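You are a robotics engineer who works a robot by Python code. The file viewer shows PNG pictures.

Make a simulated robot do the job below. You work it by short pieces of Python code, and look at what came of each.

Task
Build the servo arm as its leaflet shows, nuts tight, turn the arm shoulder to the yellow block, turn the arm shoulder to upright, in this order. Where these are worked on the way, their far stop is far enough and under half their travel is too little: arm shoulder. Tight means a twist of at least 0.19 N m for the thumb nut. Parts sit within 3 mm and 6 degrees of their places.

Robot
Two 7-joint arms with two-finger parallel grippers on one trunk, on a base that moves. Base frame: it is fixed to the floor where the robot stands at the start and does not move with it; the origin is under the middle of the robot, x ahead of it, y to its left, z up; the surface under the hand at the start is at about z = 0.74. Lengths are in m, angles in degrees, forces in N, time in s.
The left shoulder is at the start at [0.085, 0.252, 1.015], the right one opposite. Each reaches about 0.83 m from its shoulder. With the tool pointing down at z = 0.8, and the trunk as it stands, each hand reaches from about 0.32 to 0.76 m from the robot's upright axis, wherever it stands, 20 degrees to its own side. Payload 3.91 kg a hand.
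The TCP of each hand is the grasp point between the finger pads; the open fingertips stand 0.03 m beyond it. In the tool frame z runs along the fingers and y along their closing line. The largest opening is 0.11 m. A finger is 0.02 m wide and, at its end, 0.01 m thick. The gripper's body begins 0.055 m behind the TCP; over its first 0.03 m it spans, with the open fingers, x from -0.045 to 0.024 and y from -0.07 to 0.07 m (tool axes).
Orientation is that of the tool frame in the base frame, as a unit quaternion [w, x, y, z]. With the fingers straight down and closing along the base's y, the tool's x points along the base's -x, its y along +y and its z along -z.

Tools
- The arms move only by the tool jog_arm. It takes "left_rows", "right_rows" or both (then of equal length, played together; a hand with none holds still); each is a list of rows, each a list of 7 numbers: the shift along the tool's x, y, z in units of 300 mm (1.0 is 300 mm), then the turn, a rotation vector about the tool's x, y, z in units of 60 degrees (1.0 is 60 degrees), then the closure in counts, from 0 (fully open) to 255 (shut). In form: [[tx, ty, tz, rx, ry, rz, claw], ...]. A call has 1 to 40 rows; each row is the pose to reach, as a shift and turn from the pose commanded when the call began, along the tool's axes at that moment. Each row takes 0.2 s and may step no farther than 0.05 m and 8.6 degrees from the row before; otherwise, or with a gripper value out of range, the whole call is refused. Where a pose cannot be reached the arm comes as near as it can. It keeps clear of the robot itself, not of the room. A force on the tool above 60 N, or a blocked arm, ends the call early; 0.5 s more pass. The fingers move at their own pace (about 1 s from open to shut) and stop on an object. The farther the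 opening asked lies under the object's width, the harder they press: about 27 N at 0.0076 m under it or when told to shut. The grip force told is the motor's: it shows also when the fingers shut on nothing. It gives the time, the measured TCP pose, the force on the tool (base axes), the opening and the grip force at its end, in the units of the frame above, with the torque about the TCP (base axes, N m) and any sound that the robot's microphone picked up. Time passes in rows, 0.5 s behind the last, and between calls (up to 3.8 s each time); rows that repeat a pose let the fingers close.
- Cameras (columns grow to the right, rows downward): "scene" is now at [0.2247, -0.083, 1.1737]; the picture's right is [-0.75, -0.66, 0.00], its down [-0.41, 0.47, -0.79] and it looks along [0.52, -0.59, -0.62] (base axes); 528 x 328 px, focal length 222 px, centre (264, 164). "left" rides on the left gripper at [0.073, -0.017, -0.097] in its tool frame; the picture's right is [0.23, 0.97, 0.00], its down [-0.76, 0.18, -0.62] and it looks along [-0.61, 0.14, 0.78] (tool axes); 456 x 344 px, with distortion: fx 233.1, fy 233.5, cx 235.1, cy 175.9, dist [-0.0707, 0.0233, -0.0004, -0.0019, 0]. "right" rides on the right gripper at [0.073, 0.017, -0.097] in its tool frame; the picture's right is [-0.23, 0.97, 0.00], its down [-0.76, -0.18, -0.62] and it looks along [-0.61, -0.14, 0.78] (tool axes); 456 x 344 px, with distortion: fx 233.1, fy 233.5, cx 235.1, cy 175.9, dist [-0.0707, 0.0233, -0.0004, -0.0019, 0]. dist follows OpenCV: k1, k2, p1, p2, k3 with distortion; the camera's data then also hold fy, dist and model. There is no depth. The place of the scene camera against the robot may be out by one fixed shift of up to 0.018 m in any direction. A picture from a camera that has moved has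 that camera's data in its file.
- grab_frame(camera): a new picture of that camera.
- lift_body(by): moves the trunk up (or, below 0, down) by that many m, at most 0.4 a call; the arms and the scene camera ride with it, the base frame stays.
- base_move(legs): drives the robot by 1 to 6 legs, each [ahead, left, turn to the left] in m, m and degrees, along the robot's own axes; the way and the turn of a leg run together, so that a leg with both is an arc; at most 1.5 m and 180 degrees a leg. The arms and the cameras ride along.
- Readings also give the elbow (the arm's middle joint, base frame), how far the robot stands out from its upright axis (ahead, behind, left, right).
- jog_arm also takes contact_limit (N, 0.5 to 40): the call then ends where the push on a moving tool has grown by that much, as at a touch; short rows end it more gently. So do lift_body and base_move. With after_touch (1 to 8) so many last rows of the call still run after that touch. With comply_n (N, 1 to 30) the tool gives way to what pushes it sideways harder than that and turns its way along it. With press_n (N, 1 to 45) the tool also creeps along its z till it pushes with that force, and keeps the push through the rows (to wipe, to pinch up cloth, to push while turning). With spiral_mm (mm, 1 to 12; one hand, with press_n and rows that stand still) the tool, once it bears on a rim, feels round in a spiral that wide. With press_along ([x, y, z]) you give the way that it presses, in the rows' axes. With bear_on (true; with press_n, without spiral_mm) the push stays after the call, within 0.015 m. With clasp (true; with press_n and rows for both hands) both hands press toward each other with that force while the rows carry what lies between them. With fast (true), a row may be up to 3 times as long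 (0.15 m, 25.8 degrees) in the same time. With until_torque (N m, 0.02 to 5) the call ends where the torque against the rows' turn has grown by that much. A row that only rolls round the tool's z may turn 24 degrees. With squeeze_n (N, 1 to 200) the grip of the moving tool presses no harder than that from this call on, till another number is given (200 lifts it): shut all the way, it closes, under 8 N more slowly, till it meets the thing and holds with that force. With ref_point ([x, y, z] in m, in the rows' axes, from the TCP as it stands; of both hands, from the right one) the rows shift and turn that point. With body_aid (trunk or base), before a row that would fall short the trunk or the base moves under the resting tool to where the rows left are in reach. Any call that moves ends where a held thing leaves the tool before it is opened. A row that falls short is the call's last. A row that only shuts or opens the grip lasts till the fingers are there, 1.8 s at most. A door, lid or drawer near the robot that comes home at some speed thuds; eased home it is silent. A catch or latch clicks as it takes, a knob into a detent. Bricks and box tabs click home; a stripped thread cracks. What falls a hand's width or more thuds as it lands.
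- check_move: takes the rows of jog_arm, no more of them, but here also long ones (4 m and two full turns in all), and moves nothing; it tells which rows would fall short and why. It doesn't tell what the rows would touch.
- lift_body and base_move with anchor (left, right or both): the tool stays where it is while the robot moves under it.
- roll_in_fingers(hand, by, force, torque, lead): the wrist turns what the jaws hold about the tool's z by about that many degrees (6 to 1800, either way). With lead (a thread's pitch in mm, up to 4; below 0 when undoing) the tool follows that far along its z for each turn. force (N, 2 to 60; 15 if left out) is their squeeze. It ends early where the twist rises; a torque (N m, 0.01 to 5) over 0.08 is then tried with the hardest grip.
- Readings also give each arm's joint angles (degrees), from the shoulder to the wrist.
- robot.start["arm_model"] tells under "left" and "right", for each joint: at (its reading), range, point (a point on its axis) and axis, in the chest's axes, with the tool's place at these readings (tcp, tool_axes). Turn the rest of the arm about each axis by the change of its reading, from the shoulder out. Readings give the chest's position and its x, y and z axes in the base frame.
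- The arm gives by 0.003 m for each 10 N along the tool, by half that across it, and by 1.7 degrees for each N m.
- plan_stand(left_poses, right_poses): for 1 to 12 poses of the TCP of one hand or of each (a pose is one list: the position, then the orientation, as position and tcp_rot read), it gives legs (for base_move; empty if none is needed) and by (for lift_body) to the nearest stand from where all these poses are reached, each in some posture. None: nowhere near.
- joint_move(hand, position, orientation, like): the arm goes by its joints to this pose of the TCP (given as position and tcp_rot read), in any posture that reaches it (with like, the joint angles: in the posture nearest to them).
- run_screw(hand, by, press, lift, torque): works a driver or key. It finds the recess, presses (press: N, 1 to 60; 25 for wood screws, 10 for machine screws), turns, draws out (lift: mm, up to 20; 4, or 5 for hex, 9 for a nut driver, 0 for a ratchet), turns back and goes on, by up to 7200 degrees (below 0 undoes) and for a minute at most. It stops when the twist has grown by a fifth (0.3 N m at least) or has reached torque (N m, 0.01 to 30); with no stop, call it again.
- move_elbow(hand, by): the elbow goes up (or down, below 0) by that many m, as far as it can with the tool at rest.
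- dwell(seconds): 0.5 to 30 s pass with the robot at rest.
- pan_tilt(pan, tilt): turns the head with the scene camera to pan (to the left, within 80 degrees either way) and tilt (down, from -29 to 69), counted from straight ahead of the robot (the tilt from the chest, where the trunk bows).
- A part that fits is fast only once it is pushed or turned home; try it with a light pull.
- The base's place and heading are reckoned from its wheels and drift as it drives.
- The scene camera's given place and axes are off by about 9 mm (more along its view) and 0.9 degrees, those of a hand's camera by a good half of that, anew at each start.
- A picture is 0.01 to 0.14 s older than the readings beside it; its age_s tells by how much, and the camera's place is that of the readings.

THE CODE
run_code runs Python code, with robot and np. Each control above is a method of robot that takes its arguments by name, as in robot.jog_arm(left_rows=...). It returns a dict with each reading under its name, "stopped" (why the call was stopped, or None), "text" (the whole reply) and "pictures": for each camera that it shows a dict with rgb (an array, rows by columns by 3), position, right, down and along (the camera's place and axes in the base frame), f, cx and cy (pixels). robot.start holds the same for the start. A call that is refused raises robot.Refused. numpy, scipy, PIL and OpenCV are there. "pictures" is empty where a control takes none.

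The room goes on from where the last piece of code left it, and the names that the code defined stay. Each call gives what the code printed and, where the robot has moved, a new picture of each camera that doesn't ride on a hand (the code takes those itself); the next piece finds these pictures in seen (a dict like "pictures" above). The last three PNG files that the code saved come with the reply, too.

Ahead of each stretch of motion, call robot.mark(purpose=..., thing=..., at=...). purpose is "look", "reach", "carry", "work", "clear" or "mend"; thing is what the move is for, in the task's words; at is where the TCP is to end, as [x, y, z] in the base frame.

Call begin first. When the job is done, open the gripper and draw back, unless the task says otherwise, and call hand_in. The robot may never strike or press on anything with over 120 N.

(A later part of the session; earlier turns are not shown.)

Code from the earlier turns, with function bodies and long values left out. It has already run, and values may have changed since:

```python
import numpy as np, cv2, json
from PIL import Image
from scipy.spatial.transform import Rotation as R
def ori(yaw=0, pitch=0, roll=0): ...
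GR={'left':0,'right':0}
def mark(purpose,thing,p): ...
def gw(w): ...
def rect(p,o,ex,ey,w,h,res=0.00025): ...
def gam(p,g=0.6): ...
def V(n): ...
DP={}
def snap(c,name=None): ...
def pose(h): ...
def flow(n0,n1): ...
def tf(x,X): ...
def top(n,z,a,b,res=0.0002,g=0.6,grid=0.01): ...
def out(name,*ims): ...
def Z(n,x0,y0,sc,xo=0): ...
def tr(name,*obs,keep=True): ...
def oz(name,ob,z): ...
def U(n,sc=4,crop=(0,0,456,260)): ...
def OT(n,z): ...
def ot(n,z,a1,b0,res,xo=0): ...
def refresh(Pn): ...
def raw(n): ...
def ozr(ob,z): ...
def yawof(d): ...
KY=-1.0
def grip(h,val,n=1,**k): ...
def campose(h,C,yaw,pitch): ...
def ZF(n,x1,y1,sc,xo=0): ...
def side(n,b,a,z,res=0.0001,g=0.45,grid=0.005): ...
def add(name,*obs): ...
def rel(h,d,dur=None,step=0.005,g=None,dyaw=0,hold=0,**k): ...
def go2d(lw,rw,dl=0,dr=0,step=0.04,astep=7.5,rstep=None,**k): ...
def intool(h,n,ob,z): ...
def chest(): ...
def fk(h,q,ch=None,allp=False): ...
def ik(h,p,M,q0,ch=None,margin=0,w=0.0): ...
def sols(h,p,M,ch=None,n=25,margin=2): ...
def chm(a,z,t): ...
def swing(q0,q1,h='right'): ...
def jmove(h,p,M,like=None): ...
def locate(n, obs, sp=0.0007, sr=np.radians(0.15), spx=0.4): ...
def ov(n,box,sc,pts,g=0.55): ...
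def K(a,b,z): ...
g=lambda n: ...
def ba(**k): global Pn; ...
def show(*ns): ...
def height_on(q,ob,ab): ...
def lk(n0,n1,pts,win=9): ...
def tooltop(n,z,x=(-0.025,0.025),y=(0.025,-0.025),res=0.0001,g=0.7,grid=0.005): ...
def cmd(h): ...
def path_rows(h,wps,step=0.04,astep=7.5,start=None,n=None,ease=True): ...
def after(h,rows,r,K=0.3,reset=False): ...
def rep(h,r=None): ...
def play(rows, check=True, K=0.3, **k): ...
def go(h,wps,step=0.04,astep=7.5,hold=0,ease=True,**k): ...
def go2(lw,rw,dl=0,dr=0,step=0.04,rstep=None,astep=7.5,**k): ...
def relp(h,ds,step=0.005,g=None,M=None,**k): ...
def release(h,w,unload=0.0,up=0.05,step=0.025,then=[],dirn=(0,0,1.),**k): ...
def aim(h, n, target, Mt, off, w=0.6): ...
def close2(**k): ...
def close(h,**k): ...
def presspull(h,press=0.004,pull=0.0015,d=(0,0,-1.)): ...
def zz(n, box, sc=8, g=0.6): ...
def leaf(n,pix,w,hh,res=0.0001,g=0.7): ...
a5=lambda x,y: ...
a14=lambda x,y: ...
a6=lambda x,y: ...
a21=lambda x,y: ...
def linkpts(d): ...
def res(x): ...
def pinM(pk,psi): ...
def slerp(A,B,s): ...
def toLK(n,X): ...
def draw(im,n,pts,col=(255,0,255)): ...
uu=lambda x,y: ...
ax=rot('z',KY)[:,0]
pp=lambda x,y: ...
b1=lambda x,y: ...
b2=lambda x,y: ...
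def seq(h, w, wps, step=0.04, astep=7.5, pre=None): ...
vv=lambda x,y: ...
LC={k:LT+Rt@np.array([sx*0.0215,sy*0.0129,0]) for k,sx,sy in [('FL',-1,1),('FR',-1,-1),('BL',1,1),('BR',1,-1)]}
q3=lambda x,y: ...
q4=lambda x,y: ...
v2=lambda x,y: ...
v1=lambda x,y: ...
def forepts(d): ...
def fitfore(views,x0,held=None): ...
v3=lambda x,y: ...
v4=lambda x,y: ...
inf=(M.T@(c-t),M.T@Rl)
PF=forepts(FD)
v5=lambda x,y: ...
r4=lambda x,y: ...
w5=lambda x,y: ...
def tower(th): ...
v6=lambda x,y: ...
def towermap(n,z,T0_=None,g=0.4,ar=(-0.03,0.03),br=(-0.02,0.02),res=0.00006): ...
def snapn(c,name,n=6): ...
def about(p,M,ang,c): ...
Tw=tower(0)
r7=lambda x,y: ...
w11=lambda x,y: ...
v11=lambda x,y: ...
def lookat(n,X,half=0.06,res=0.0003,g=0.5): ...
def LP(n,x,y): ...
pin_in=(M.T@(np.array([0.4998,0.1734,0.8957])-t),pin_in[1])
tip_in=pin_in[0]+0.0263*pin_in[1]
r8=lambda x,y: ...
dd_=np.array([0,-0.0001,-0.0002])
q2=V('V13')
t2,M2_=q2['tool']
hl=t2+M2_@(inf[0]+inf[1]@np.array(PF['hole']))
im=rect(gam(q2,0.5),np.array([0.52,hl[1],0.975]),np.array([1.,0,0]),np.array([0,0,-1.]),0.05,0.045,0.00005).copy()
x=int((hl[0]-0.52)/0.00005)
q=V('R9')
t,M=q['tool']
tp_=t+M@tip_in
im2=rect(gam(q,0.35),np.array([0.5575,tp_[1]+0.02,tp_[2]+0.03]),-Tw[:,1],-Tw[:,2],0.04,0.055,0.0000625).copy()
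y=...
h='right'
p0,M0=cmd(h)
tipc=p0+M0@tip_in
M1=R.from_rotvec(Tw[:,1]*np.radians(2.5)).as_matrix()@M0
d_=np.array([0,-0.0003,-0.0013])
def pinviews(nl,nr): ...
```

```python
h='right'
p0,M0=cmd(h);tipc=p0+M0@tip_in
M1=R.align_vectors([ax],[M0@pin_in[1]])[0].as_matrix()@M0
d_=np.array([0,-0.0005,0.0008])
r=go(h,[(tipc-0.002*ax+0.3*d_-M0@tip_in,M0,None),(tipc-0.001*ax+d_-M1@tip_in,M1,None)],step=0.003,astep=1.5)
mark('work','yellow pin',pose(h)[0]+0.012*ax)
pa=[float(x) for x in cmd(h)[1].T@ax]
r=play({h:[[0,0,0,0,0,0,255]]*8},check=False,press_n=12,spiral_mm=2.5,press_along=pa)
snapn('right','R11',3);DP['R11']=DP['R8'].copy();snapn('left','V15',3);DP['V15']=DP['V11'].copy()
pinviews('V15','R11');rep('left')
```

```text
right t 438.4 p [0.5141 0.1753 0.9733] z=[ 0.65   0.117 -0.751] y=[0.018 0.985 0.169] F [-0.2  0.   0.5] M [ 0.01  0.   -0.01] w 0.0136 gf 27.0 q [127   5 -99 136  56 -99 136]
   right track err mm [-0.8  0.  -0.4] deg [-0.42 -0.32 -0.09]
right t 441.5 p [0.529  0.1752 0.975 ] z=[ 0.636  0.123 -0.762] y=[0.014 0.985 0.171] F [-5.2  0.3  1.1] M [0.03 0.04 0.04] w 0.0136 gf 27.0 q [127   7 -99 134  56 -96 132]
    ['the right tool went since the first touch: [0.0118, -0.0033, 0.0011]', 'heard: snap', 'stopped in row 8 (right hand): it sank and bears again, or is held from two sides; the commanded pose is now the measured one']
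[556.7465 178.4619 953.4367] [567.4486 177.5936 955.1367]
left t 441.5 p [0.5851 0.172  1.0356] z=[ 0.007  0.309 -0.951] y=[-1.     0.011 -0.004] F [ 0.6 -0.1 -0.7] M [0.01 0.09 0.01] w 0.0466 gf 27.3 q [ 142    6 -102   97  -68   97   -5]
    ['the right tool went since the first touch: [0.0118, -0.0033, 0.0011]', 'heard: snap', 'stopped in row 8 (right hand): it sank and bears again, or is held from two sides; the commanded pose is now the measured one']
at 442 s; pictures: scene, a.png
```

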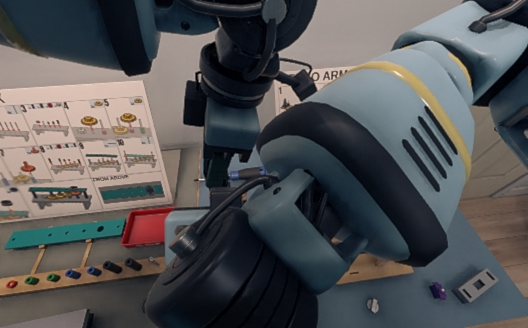

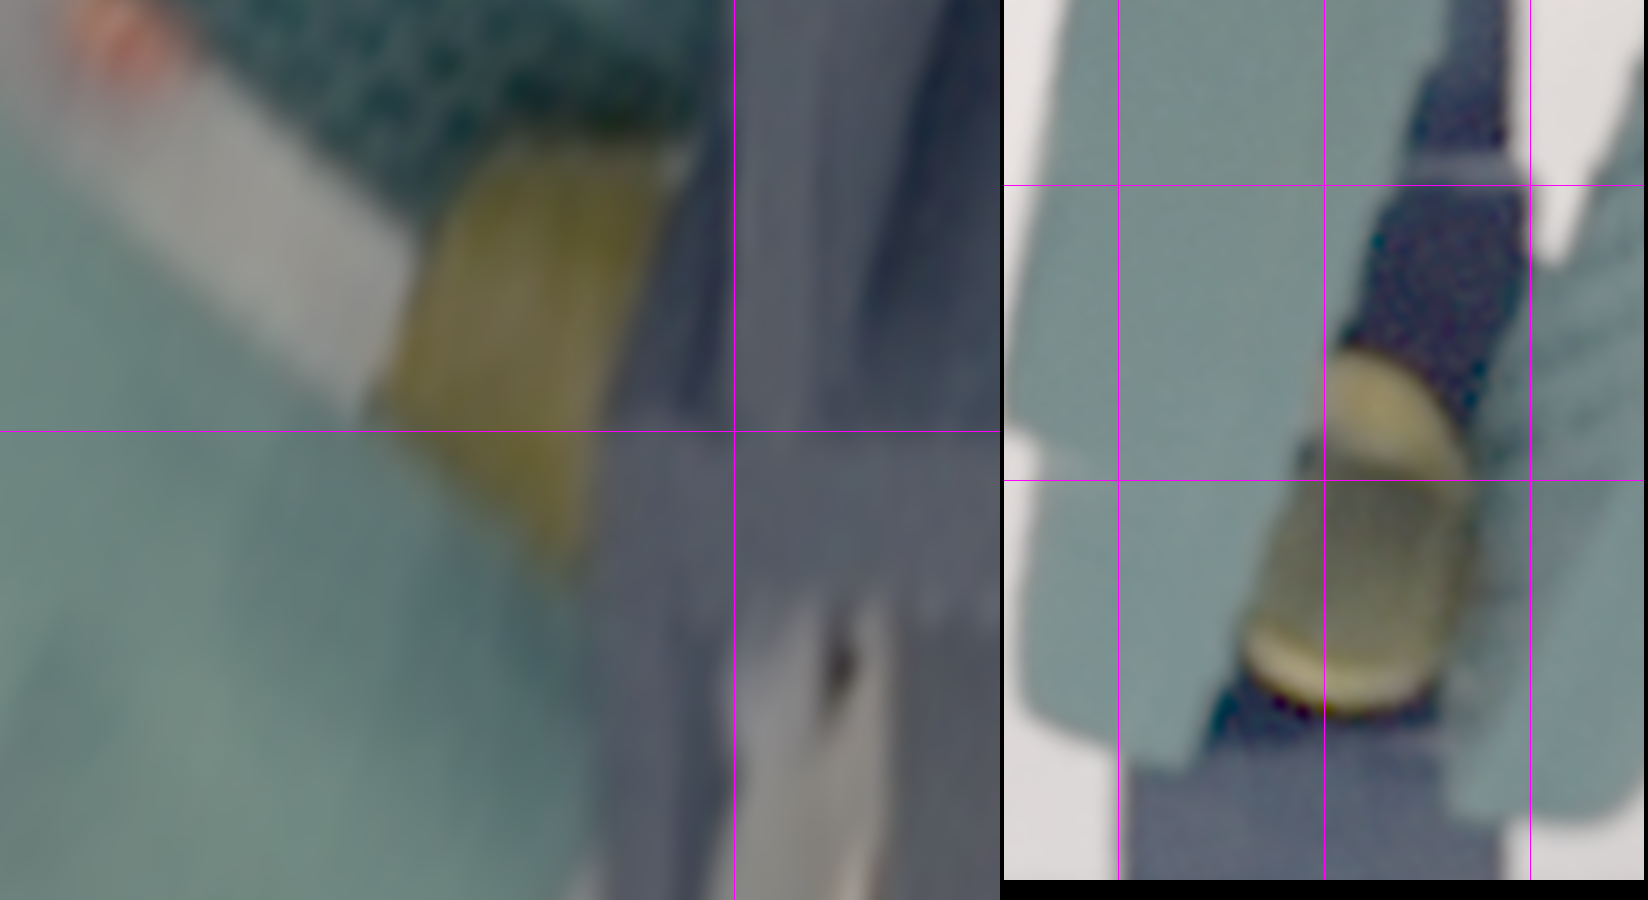

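```python
h='right'
presspull(h,0.004,0.003,d=ax)
def seq2(h,w,first,wps,step=0.04,astep=7.5,pre=None,n1=2):
    # unload, open in place, leave straight to 'first' (kept exactly), then flow on
    p,M=cmd(h);g=gw(w) if w is not None else GR[h];pre_=np.array(pre if pre is not None else [0,0,0.])
    row=lambda d,g:[float(x) for x in M.T@d/0.3]+[0,0,0,g]
    rows=([row(pre_,GR[h])] if pre is not None else [])+([row(pre_,g)] if w is not None else [])
    first=np.array(first,float);fr={2:[0.4,1.0],3:[0.22,0.58,1.0]}[n1]
    rows+=[row(pre_+(first-pre_)*s,g) for s in fr]
    if not wps: return rows
    g0=GR[h];GR[h]=g;rr,_=path_rows(h,wps,step,astep,start=(p+first,M));GR[h]=g0
    u=M.T@first/0.3
    return rows+[[r[0]+u[0],r[1]+u[1],r[2]+u[2]]+r[3:] for r in rr]
X=[0.56,-0.215,0.76]
ims=[lookat(n,X,0.045,0.00018,0.5) for n in ['G7','G1','D1','Q1']]
out('a.png',*ims[:3]);out('b.png',ims[3],top('G7',0.777,(0.52,0.61),(-0.18,-0.25),0.00015,g=0.5,grid=0.005))
```

```text
right t 442.4 p [0.5298 0.1753 0.9738] z=[ 0.631  0.122 -0.766] y=[0.013 0.986 0.168] F [-11.2  -0.3   0.1] M [ 0.01  0.21 -0.05] w 0.0136 gf 27.5 q [127   8 -98 134  56 -96 132]
   right track err mm [-3.2  0.2 -1.2] deg [-0.14  0.33  0.12]
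right t 443.5 p [0.5274 0.1748 0.9749] z=[ 0.643  0.122 -0.756] y=[0.015 0.985 0.172] F [4.1 0.5 2.8] M [ 0.03 -0.11  0.01] w 0.0136 gf 27.4 q [127   7 -99 134  55 -97 133]
   right track err mm [ 1.4 -0.4 -0.1] deg [ 0.04 -0.5  -0.15]
at 444 s; pictures: scene, a.png, b.png
```

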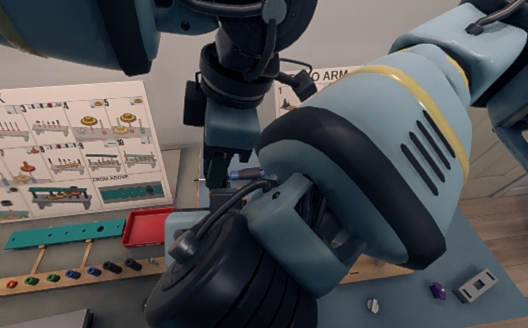

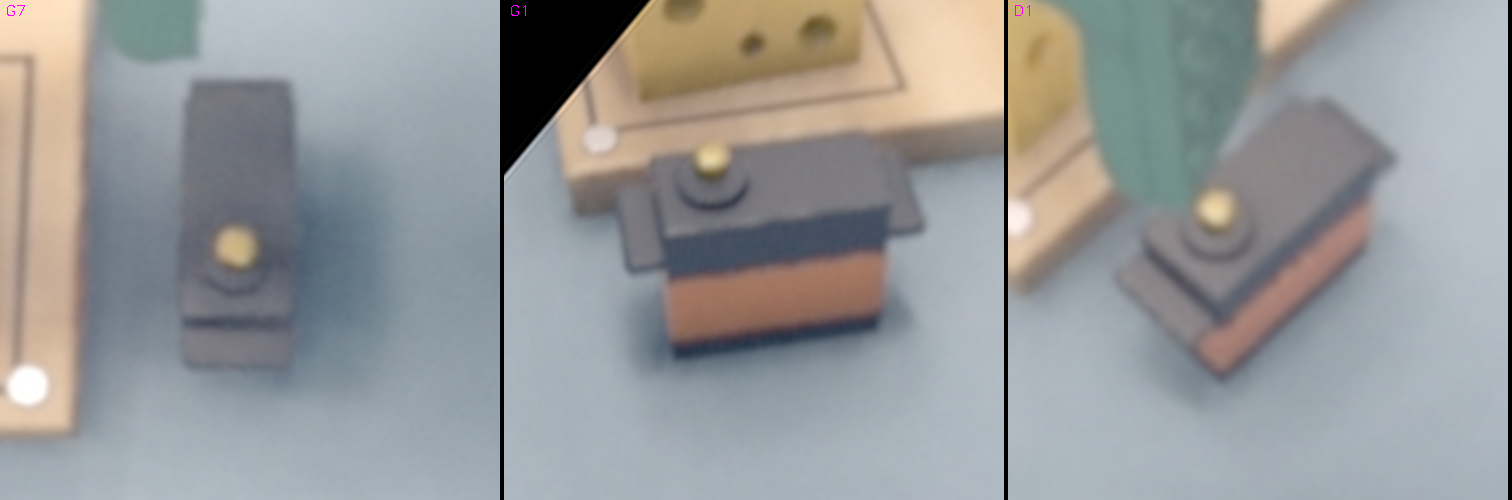

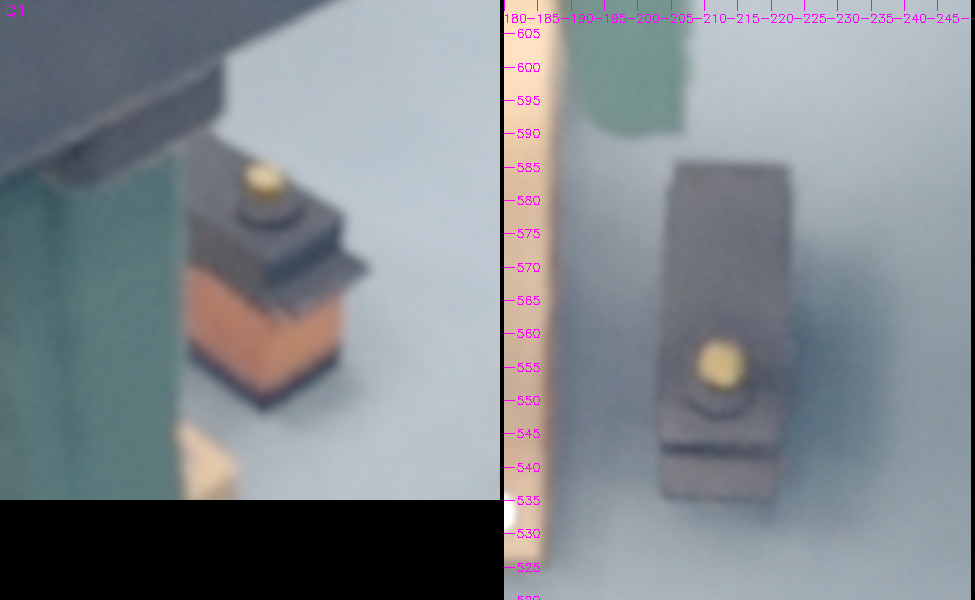

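```python
pl,Ml0=cmd('left');pr,Mr0=cmd('right')
Mpark=ori(KY+90,-85);Ppark=np.array([0.588,0.285,1.05])
Lr=seq2('left',0.062,-0.042*Ml0[:,2],[([0.587,0.21,1.10],ori(KY+90,-10),None),([0.588,0.27,1.085],ori(KY+90,-55),None),(Ppark,Mpark,None)],0.04)
Mo=ori(-2.3);Po=np.array([0.566,-0.213,0.789])
Rr_=seq2('right',0.028,-0.022*ax,[([0.515,0.12,0.975],ori(2,22),None),([0.54,0.0,0.94],ori(0,3),None),(Po+[0,0.035,0.07],Mo,gw(0.038)),(Po+[0,0,0.045],Mo,None)],0.04,pre=0.0015*ax)
n=max(len(Lr),len(Rr_)+0);print(len(Lr),len(Rr_))
print(robot.check_move(left_rows=Lr+[Lr[-1]]*(n-len(Lr)),right_rows=Rr_+[Rr_[-1]]*(n-len(Rr_)))['text'])
```

```text
20 19
every row is in reach
at 444 s; pictures: scene
```

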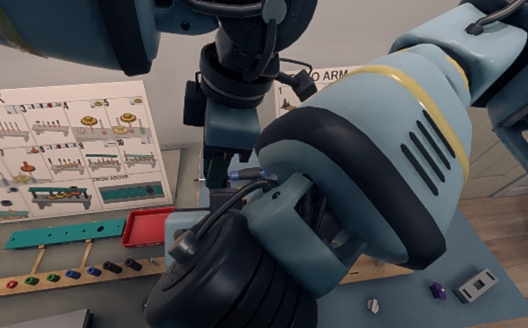

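```python
mark('reach','orange servo',Po)
r=play({'left':Lr,'right':Rr_})
pl_=snapn('left','W1',3);pr_=snap('right','O1')
out('a.png',cv2.resize(pl_['rgb'],None,fx=2,fy=2,interpolation=cv2.INTER_CUBIC),top('O1',0.777,(0.52,0.60),(-0.18,-0.25),0.0001,g=0.5,grid=0.005))
```

```text
left t 447.8 p [0.5924 0.2863 1.0482] z=[-0.019 -0.996 -0.088] y=[-1.     0.019  0.006] F [-0.2 -0.7 -0.5] M [-0.03 -0.02  0.  ] w 0.0623 gf 0.0 q [ 86  64 -64 119 -25  41 -78]
   left track err mm [ 4.4  1.3 -1.8] deg [ 0.04  0.35 -0.09]
right t 447.8 p [ 0.5666 -0.213   0.8348] z=[ 0.001 -0.001 -1.   ] y=[ 0.038  0.999 -0.001] F [-0.6  1.   1. ] M [-0.02  0.    0.  ] w 0.0375 gf 0.1 q [ 112   75 -104  121   79  -75   50]
   right track err mm [ 0.6 -0.   0.8] deg [-0.07 -0.07  0.13]
at 448 s; pictures: scene, a.png
```

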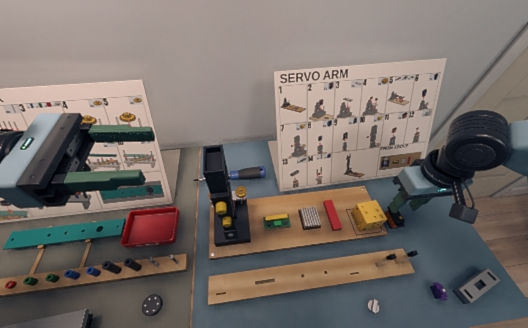

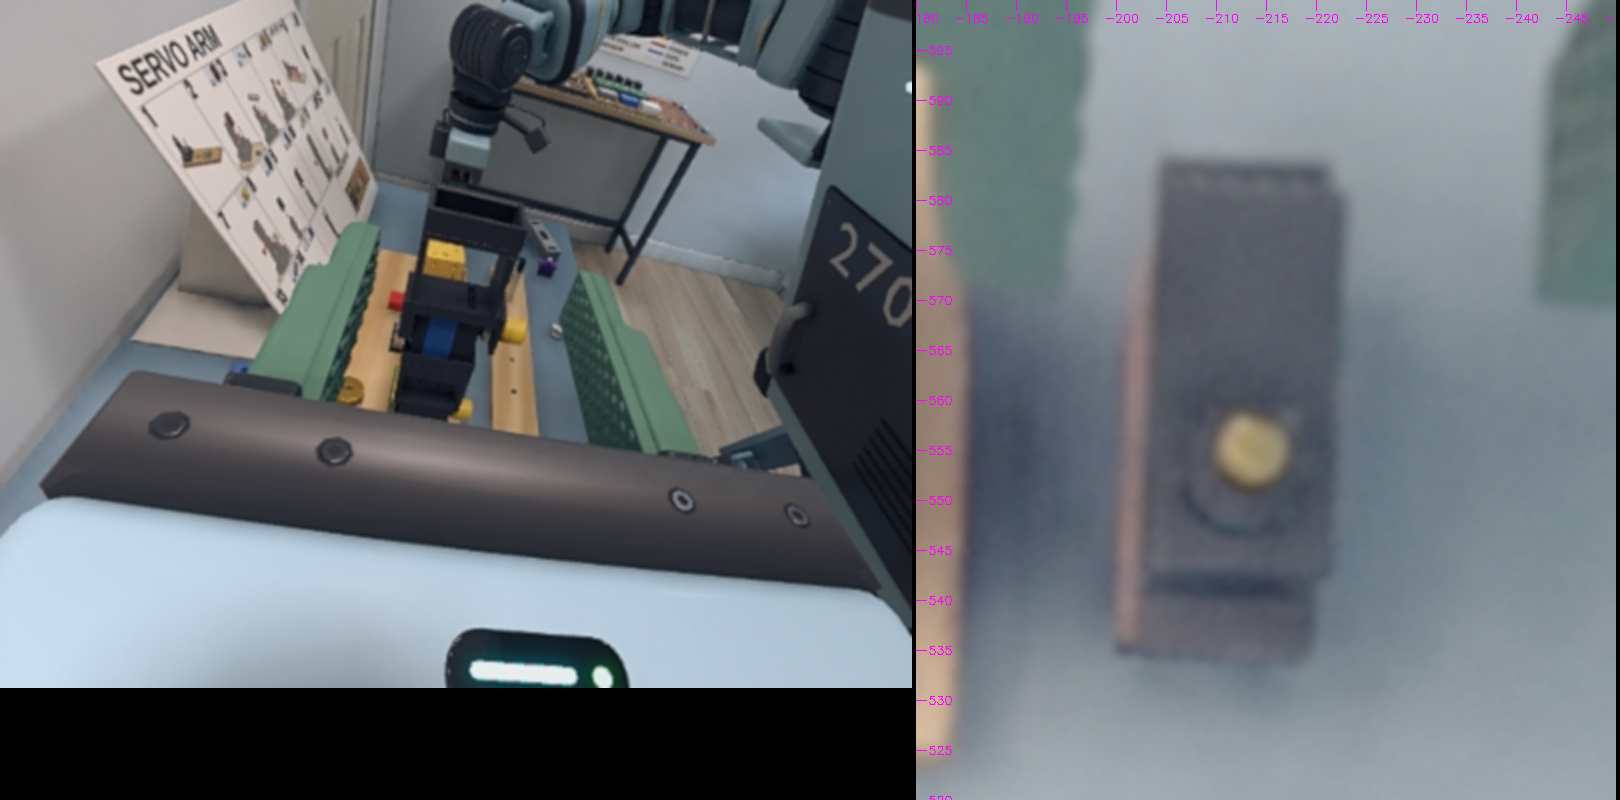

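```python
h='right'
Mo=ori(-1.8);tg=aim(h,'O1',[0.563,-0.2127,0.786],Mo,[0,0,0])
go(h,[(tg+[0,0,0.025],Mo,None),(tg,Mo,gw(0.032))],step=0.018)
close(h);snapn('right','O2',3)
out('a.png',top('O2',0.777,(0.52,0.60),(-0.18,-0.25),0.0001,g=0.5,grid=0.005),lookat('O2',[0.555,-0.213,0.765],0.035,0.0000875,0.45))
im=lookat('W1',[0.586,0.179,0.98],0.08,0.00016,0.4)
FT=np.array([0.5864,0.1785,1.0268]);FCn={k:FT+Tw@np.array([sx*0.0232,sy*0.0129,0]) for k,sx,sy in [('FL',-1,1),('FR',-1,-1),('BL',1,1),('BR',1,-1)]}
draw(im,'W1',list(FCn.values())+['stLt','stRt','pinA','scrBR']+list(LC.values()));out('b.png',im)
```

```text
right t 449.3 p [ 0.5634 -0.2126  0.7854] z=[-0.    -0.001 -1.   ] y=[ 0.03   1.    -0.001] F [ 0.2  0.1 -0.1] M [0.03 0.01 0.01] w 0.0328 gf 0.1 q [ 106   73 -105  118   74  -69   50]
   right track err mm [ 0.4  0.1 -0.6] deg [-0.08  0.01  0.09]
right t 449.8 p [ 0.5633 -0.2124  0.7854] z=[-0.    -0.001 -1.   ] y=[ 0.03   1.    -0.001] F [-0.5  0.2 -0. ] M [ 0.03 -0.   -0.01] w 0.0196 gf 26.9 q [ 106   73 -105  118   74  -69   50]
   right track err mm [ 0.2  0.3 -0.4] deg [-0.03  0.01  0.07]
at 450 s; pictures: scene, a.png, b.png
```

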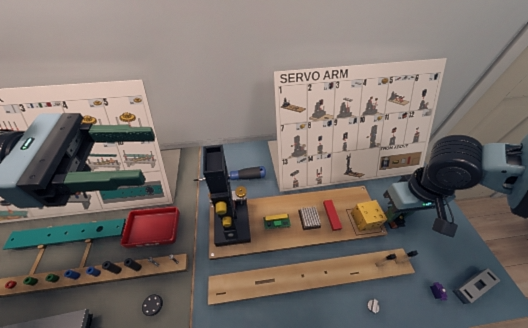

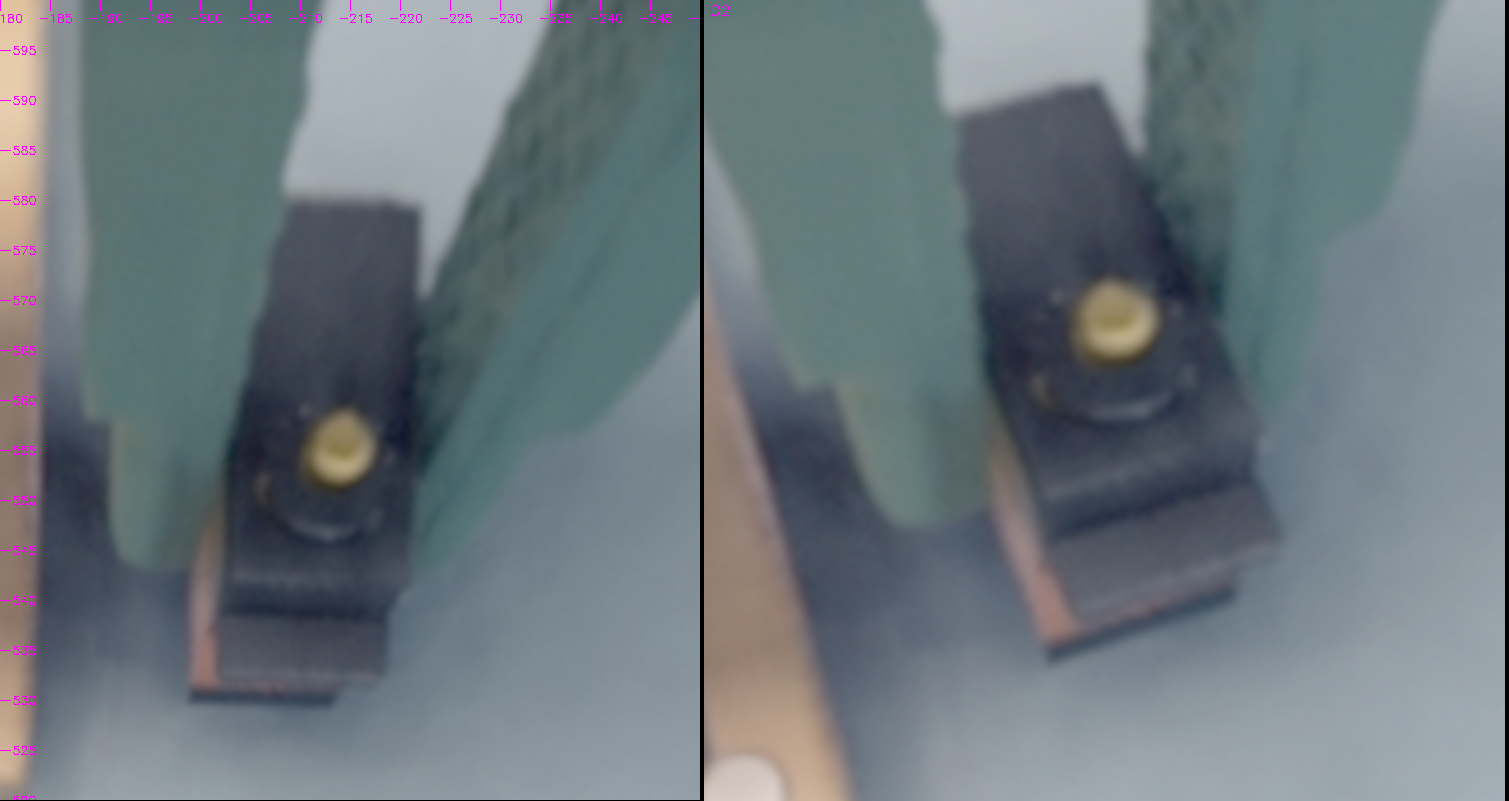

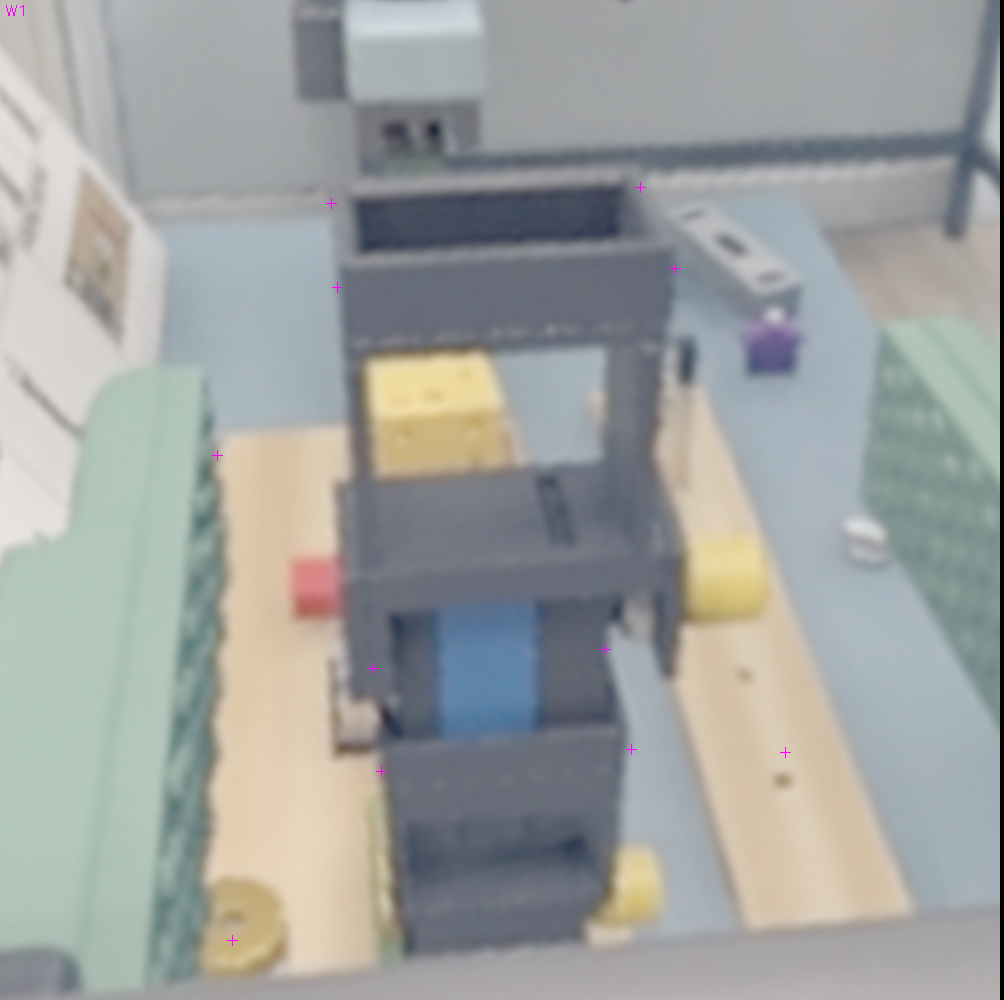

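```python
h='right'
o2=lambda x,y:LP('O2',x-704,y);t,M=raw('O2')['tool']
fl,fr=[M.T@(ozr(o2(*xy),0.740)-t) for xy in [(1047,661),(1234,598)]];print(fl*1e3,fr*1e3)
tf_=[M.T@(ozr(o2(*xy),0.777)-t) for xy in [(1043,497),(1262,432),(1101,81)]];print(np.array(tf_)*1e3)
or_in=(fl+fr)/2
Mb=ori(KY);FP=FT+Tw@np.array([-0.0200,0,0]);Ph=FP+[0,0,0.016]-Mb@or_in;print(Ph)
pr,_=cmd(h)
mark('carry','orange servo',Ph-[0,0,0.026])
rows=seq2(h,None,[0,0,0.035],[(pr+[0.003,0.04,0.14],None,None),(Ph+[0,-0.14,-0.03],Mb,None),(Ph+[0,-0.06,0.008],Mb,None),(Ph+[0,-0.008,0.005],Mb,None),(Ph,Mb,None)],0.042)
r=play({h:rows})
if r:
    snapn('right','O3',3);snapn('left','W2',3)
    im=lookat('W2',[0.586,0.179,1.02],0.06,0.00015,0.4);draw(im,'W2',list(FCn.values()))
    out('a.png',top('O3',1.0268,(0.55,0.605),(0.205,0.15),0.0000625,g=0.4,grid=0.005),im)
    t,M=V('O3')['tool'];print((t+M@or_in)*1e3,V('O3')['position'])
```

```text
[20.2844  9.4016 45.392 ] [ 20.3591 -10.1456  45.4103]
[[ 21.238    8.7261   8.3929]
 [ 21.6747  -8.9985   8.4096]
 [-16.2144  -9.3875   8.399 ]]
[0.5867 0.1789 1.0882]
right t 453.7 p [0.5886 0.1775 1.0888] z=[ 0.001  0.004 -1.   ] y=[0.023 1.    0.004] F [-0.3 -0.4 -0.2] M [-0.    0.01 -0.01] w 0.0195 gf 26.9 q [136  10 -86  96 109 -95  88]
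   right track err mm [ 1.8 -1.3  0.6] deg [ 0.24 -0.03 -0.32]
[ 568.2762  177.8238 1043.3528] [0.5185 0.2002 1.1824]
at 454 s; pictures: scene, a.png
```

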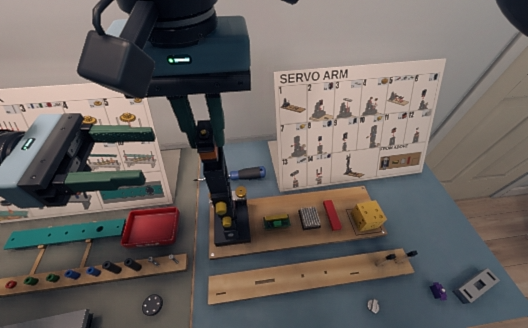

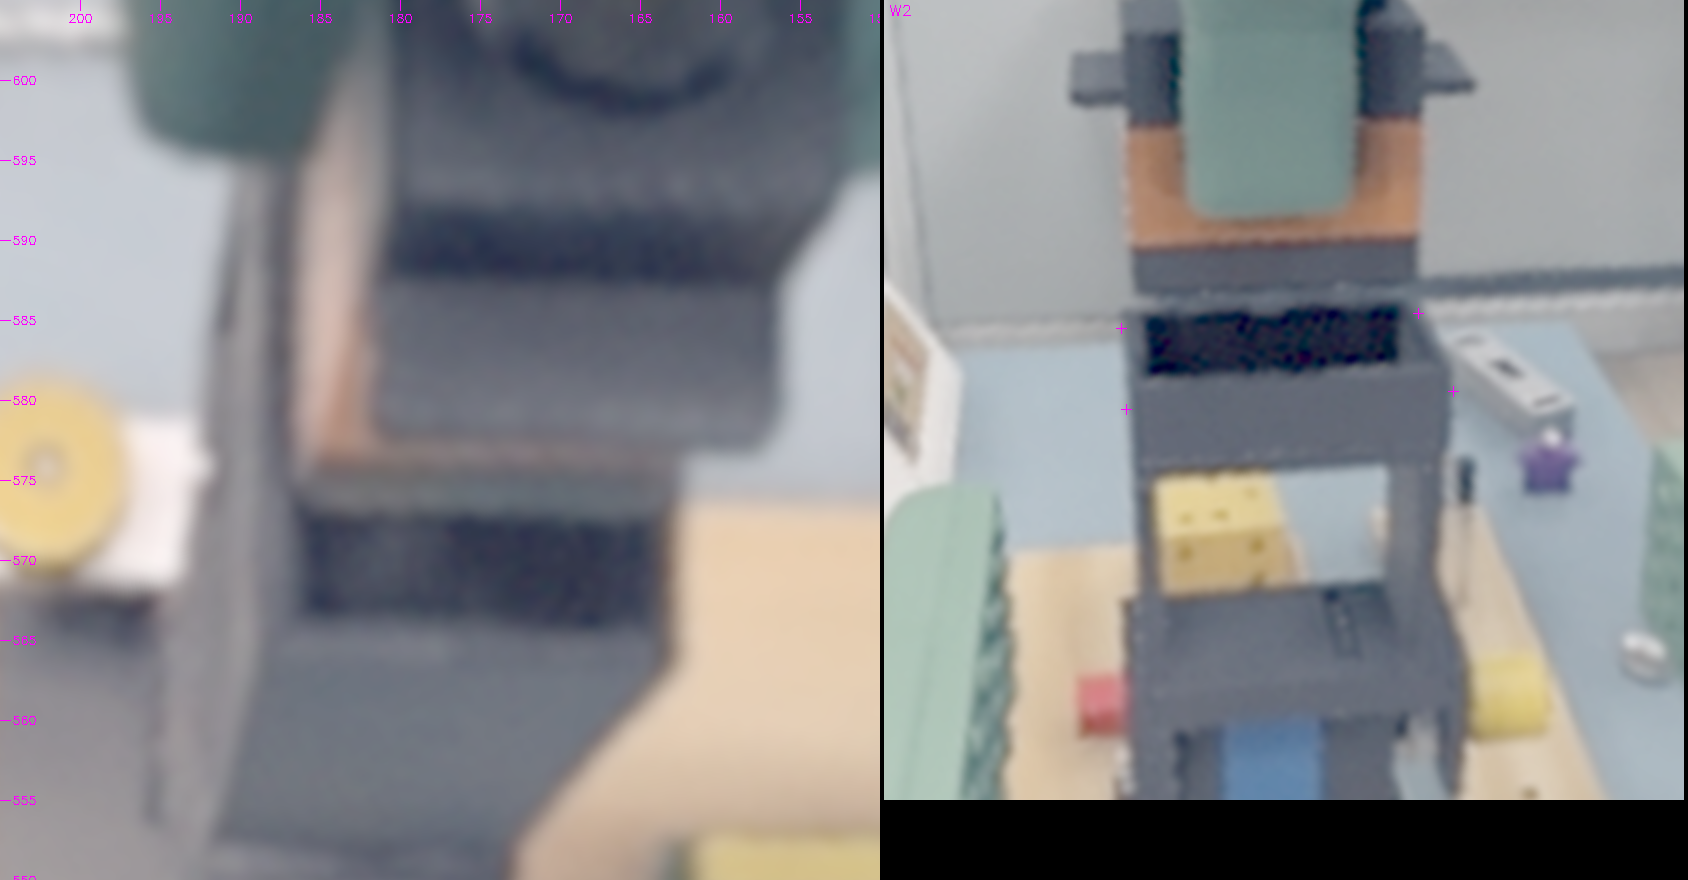

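```python
h='right'
tg=aim(h,'O3',[0.5666,0.1756,1.0308],ori(KY-0.2),or_in,w=1.0)
go(h,[(tg+[0,0,0.005],ori(KY-0.2),None),(tg,None,None)],step=0.007,contact_limit=4)
def two(nr,nl,z,zl=None,ar=(0.55,0.605),br=(0.205,0.15),half=0.04):
    snapn('right',nr,3);snapn('left',nl,3)
    out('a.png',top(nr,z,ar,br,0.0000625,g=0.4,grid=0.005),lookat(nl,[0.586,0.179,zl or z],half,half/440,0.4))
two('O4','W3',1.0268)
t,M=V('O4')['tool'];print((t+M@or_in)*1e3,V('O4')['position'])
```

```text
right t 454.6 p [0.5869 0.1772 1.0763] z=[ 0.001 -0.006 -1.   ] y=[ 0.022  1.    -0.006] F [0.3 0.6 0.1] M [-0.02  0.03  0.  ] w 0.0195 gf 27.5 q [135  10 -87  97 108 -94  89]
   right track err mm [-0.   1.6  0.1] deg [-0.35 -0.08 -0.03]
[ 566.6165  176.981  1030.8884] [0.5167 0.2008 1.1696]
at 455 s; pictures: scene, a.png
```

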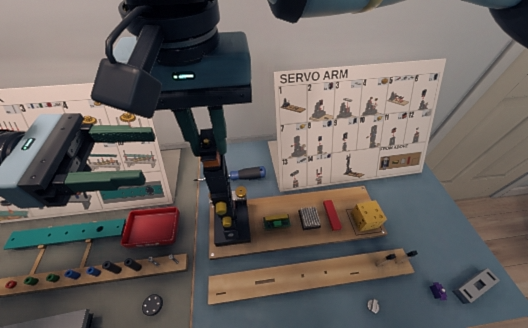

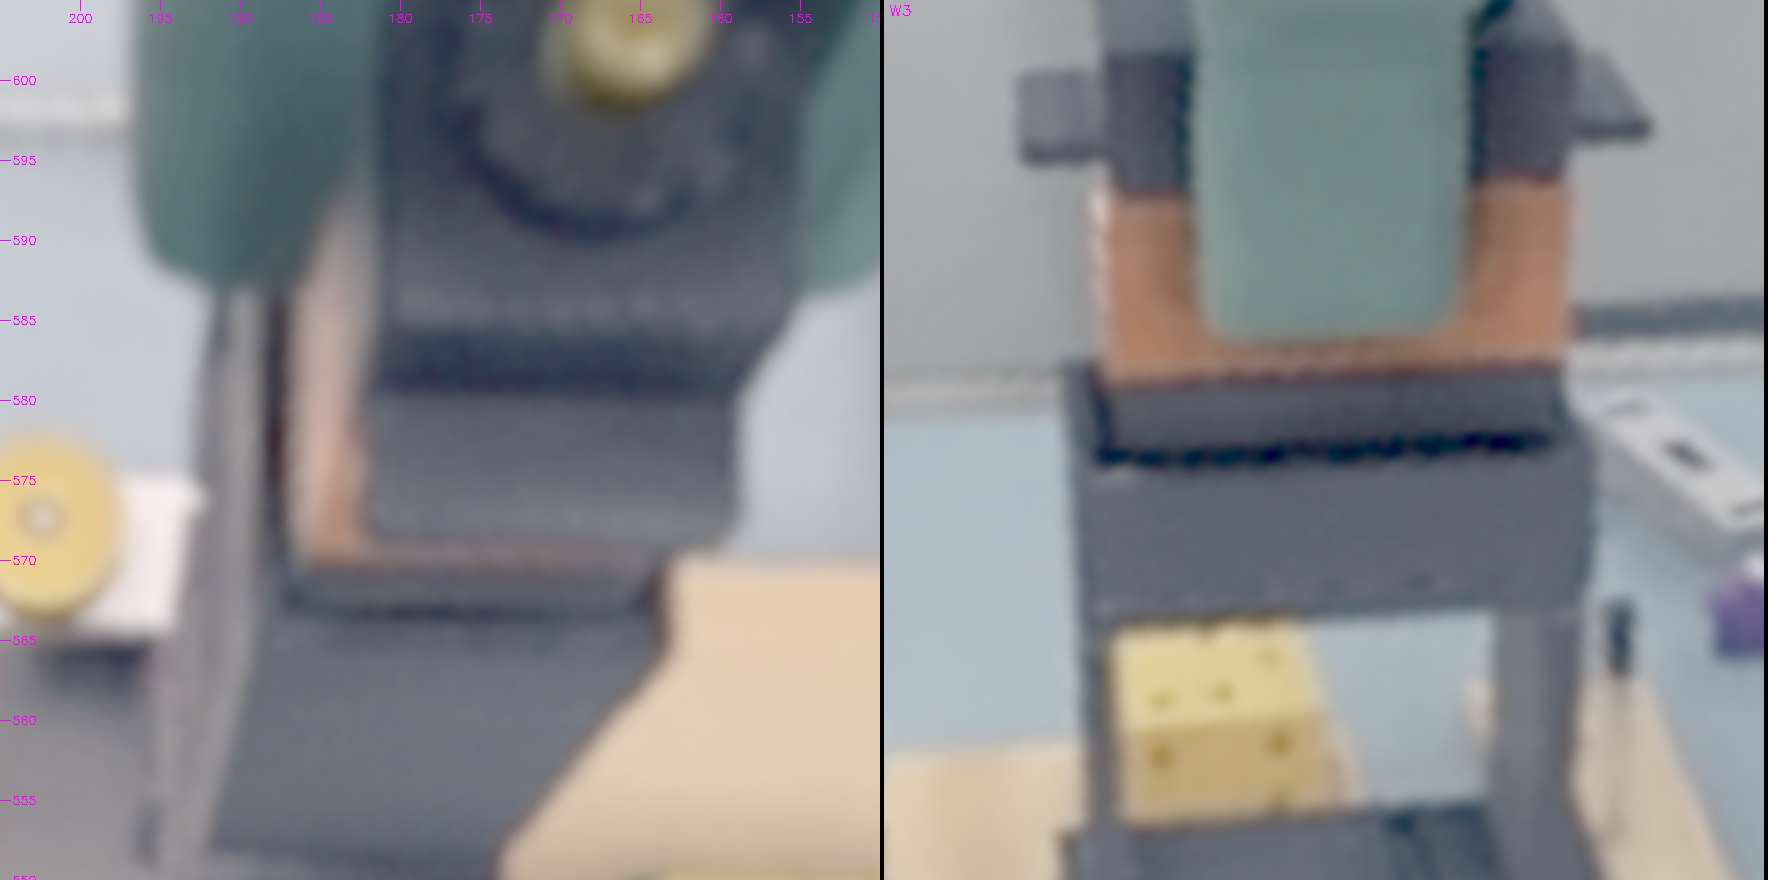

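```python
h='right'
r=relp(h,[(0.0001,-0.0009,-0.001),(0.0001,-0.0009,-0.019)],step=0.003,contact_limit=8)
two('O5','W4',1.0268)
t,M=V('O5')['tool'];print((t+M@or_in)*1e3)
```

```text
right t 456.5 p [0.587  0.1769 1.0633] z=[ 0.001  0.002 -1.   ] y=[0.021 1.    0.002] F [ 1.5  1.3 -0.2] M [ 0.27 -0.06  0.03] w 0.0195 gf 27.0 q [134  11 -88  98 107 -93  90]
    ['heard: snap', "stopped in row 7 (right hand): the force on the tool changed by as much as was asked; the commanded pose now lies on the row's line, as far along as the tool got"]
[ 566.7757  177.0547 1017.9238]
at 457 s; pictures: scene, a.png
```

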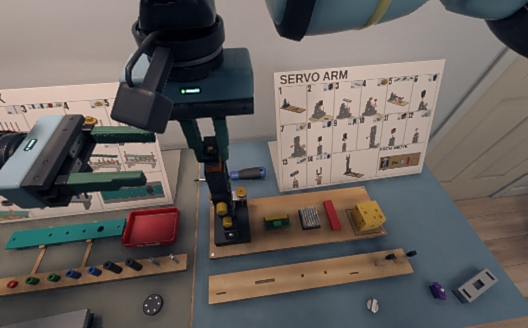

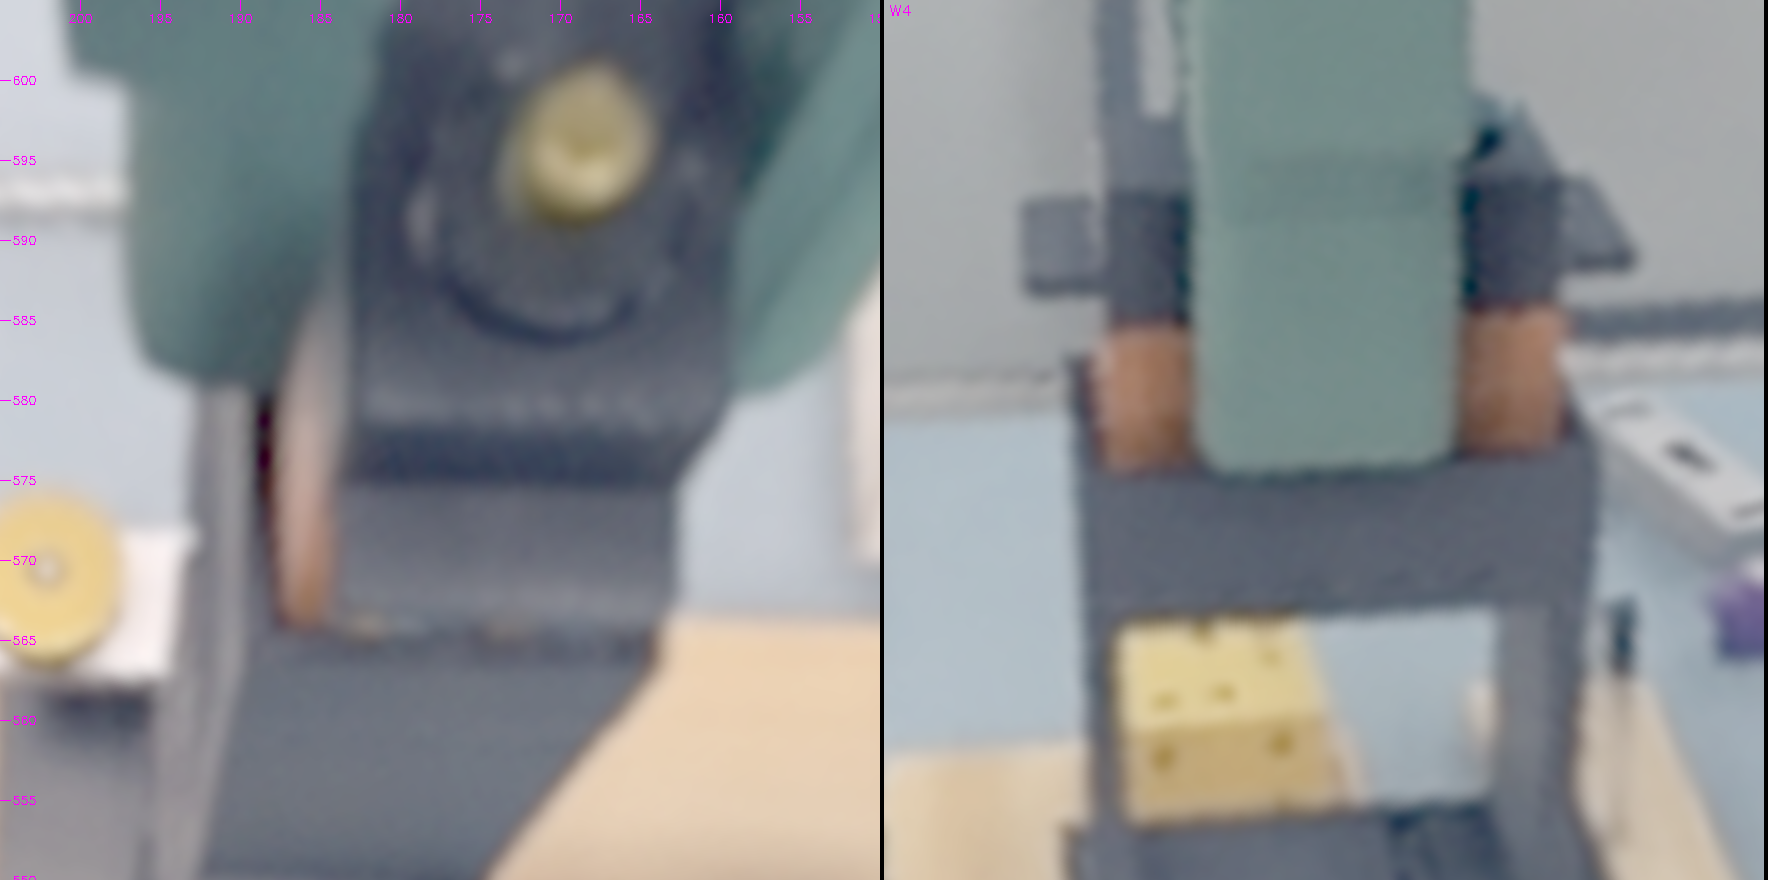

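```python
h='right'
mark('work','orange servo',pose(h)[0])
presspull(h,0.004,0.002)
X=[0.402,-0.083,0.748]
ims=[lookat(n,X,0.02,0.00008,0.8) for n in ['H9','H10','Q1','P1','P2','R2_']]
Image.fromarray(np.vstack([np.hstack(ims[:3]),np.hstack(ims[3:])])).save('a.png')
out('b.png',zz('B2',(225,110,300,210),8,0.9),zz('B1',(290,270,360,330),8,0.9),zz('A3',(0,195,110,344),6,0.7))
```

```text
right t 457.4 p [0.587  0.1768 1.0633] z=[ 0.002  0.002 -1.   ] y=[0.021 1.    0.002] F [0.7 1.7 9.4] M [ 0.16 -0.01  0.01] w 0.0195 gf 26.9 q [134  11 -88  98 107 -93  90]
   right track err mm [-0.  -0.1  3.9] deg [ 0.03 -0.02 -0.01]
right t 458.3 p [0.5873 0.1768 1.0634] z=[-0.     0.002 -1.   ] y=[0.021 1.    0.002] F [ 0.9  2.3 -4.5] M [ 0.28 -0.06  0.01] w 0.0195 gf 27.0 q [134  11 -88  98 107 -93  90]
   right track err mm [ 0.2 -0.1 -2. ] deg [ 0.01  0.07 -0.  ]
at 458 s; pictures: scene, a.png, b.png
```

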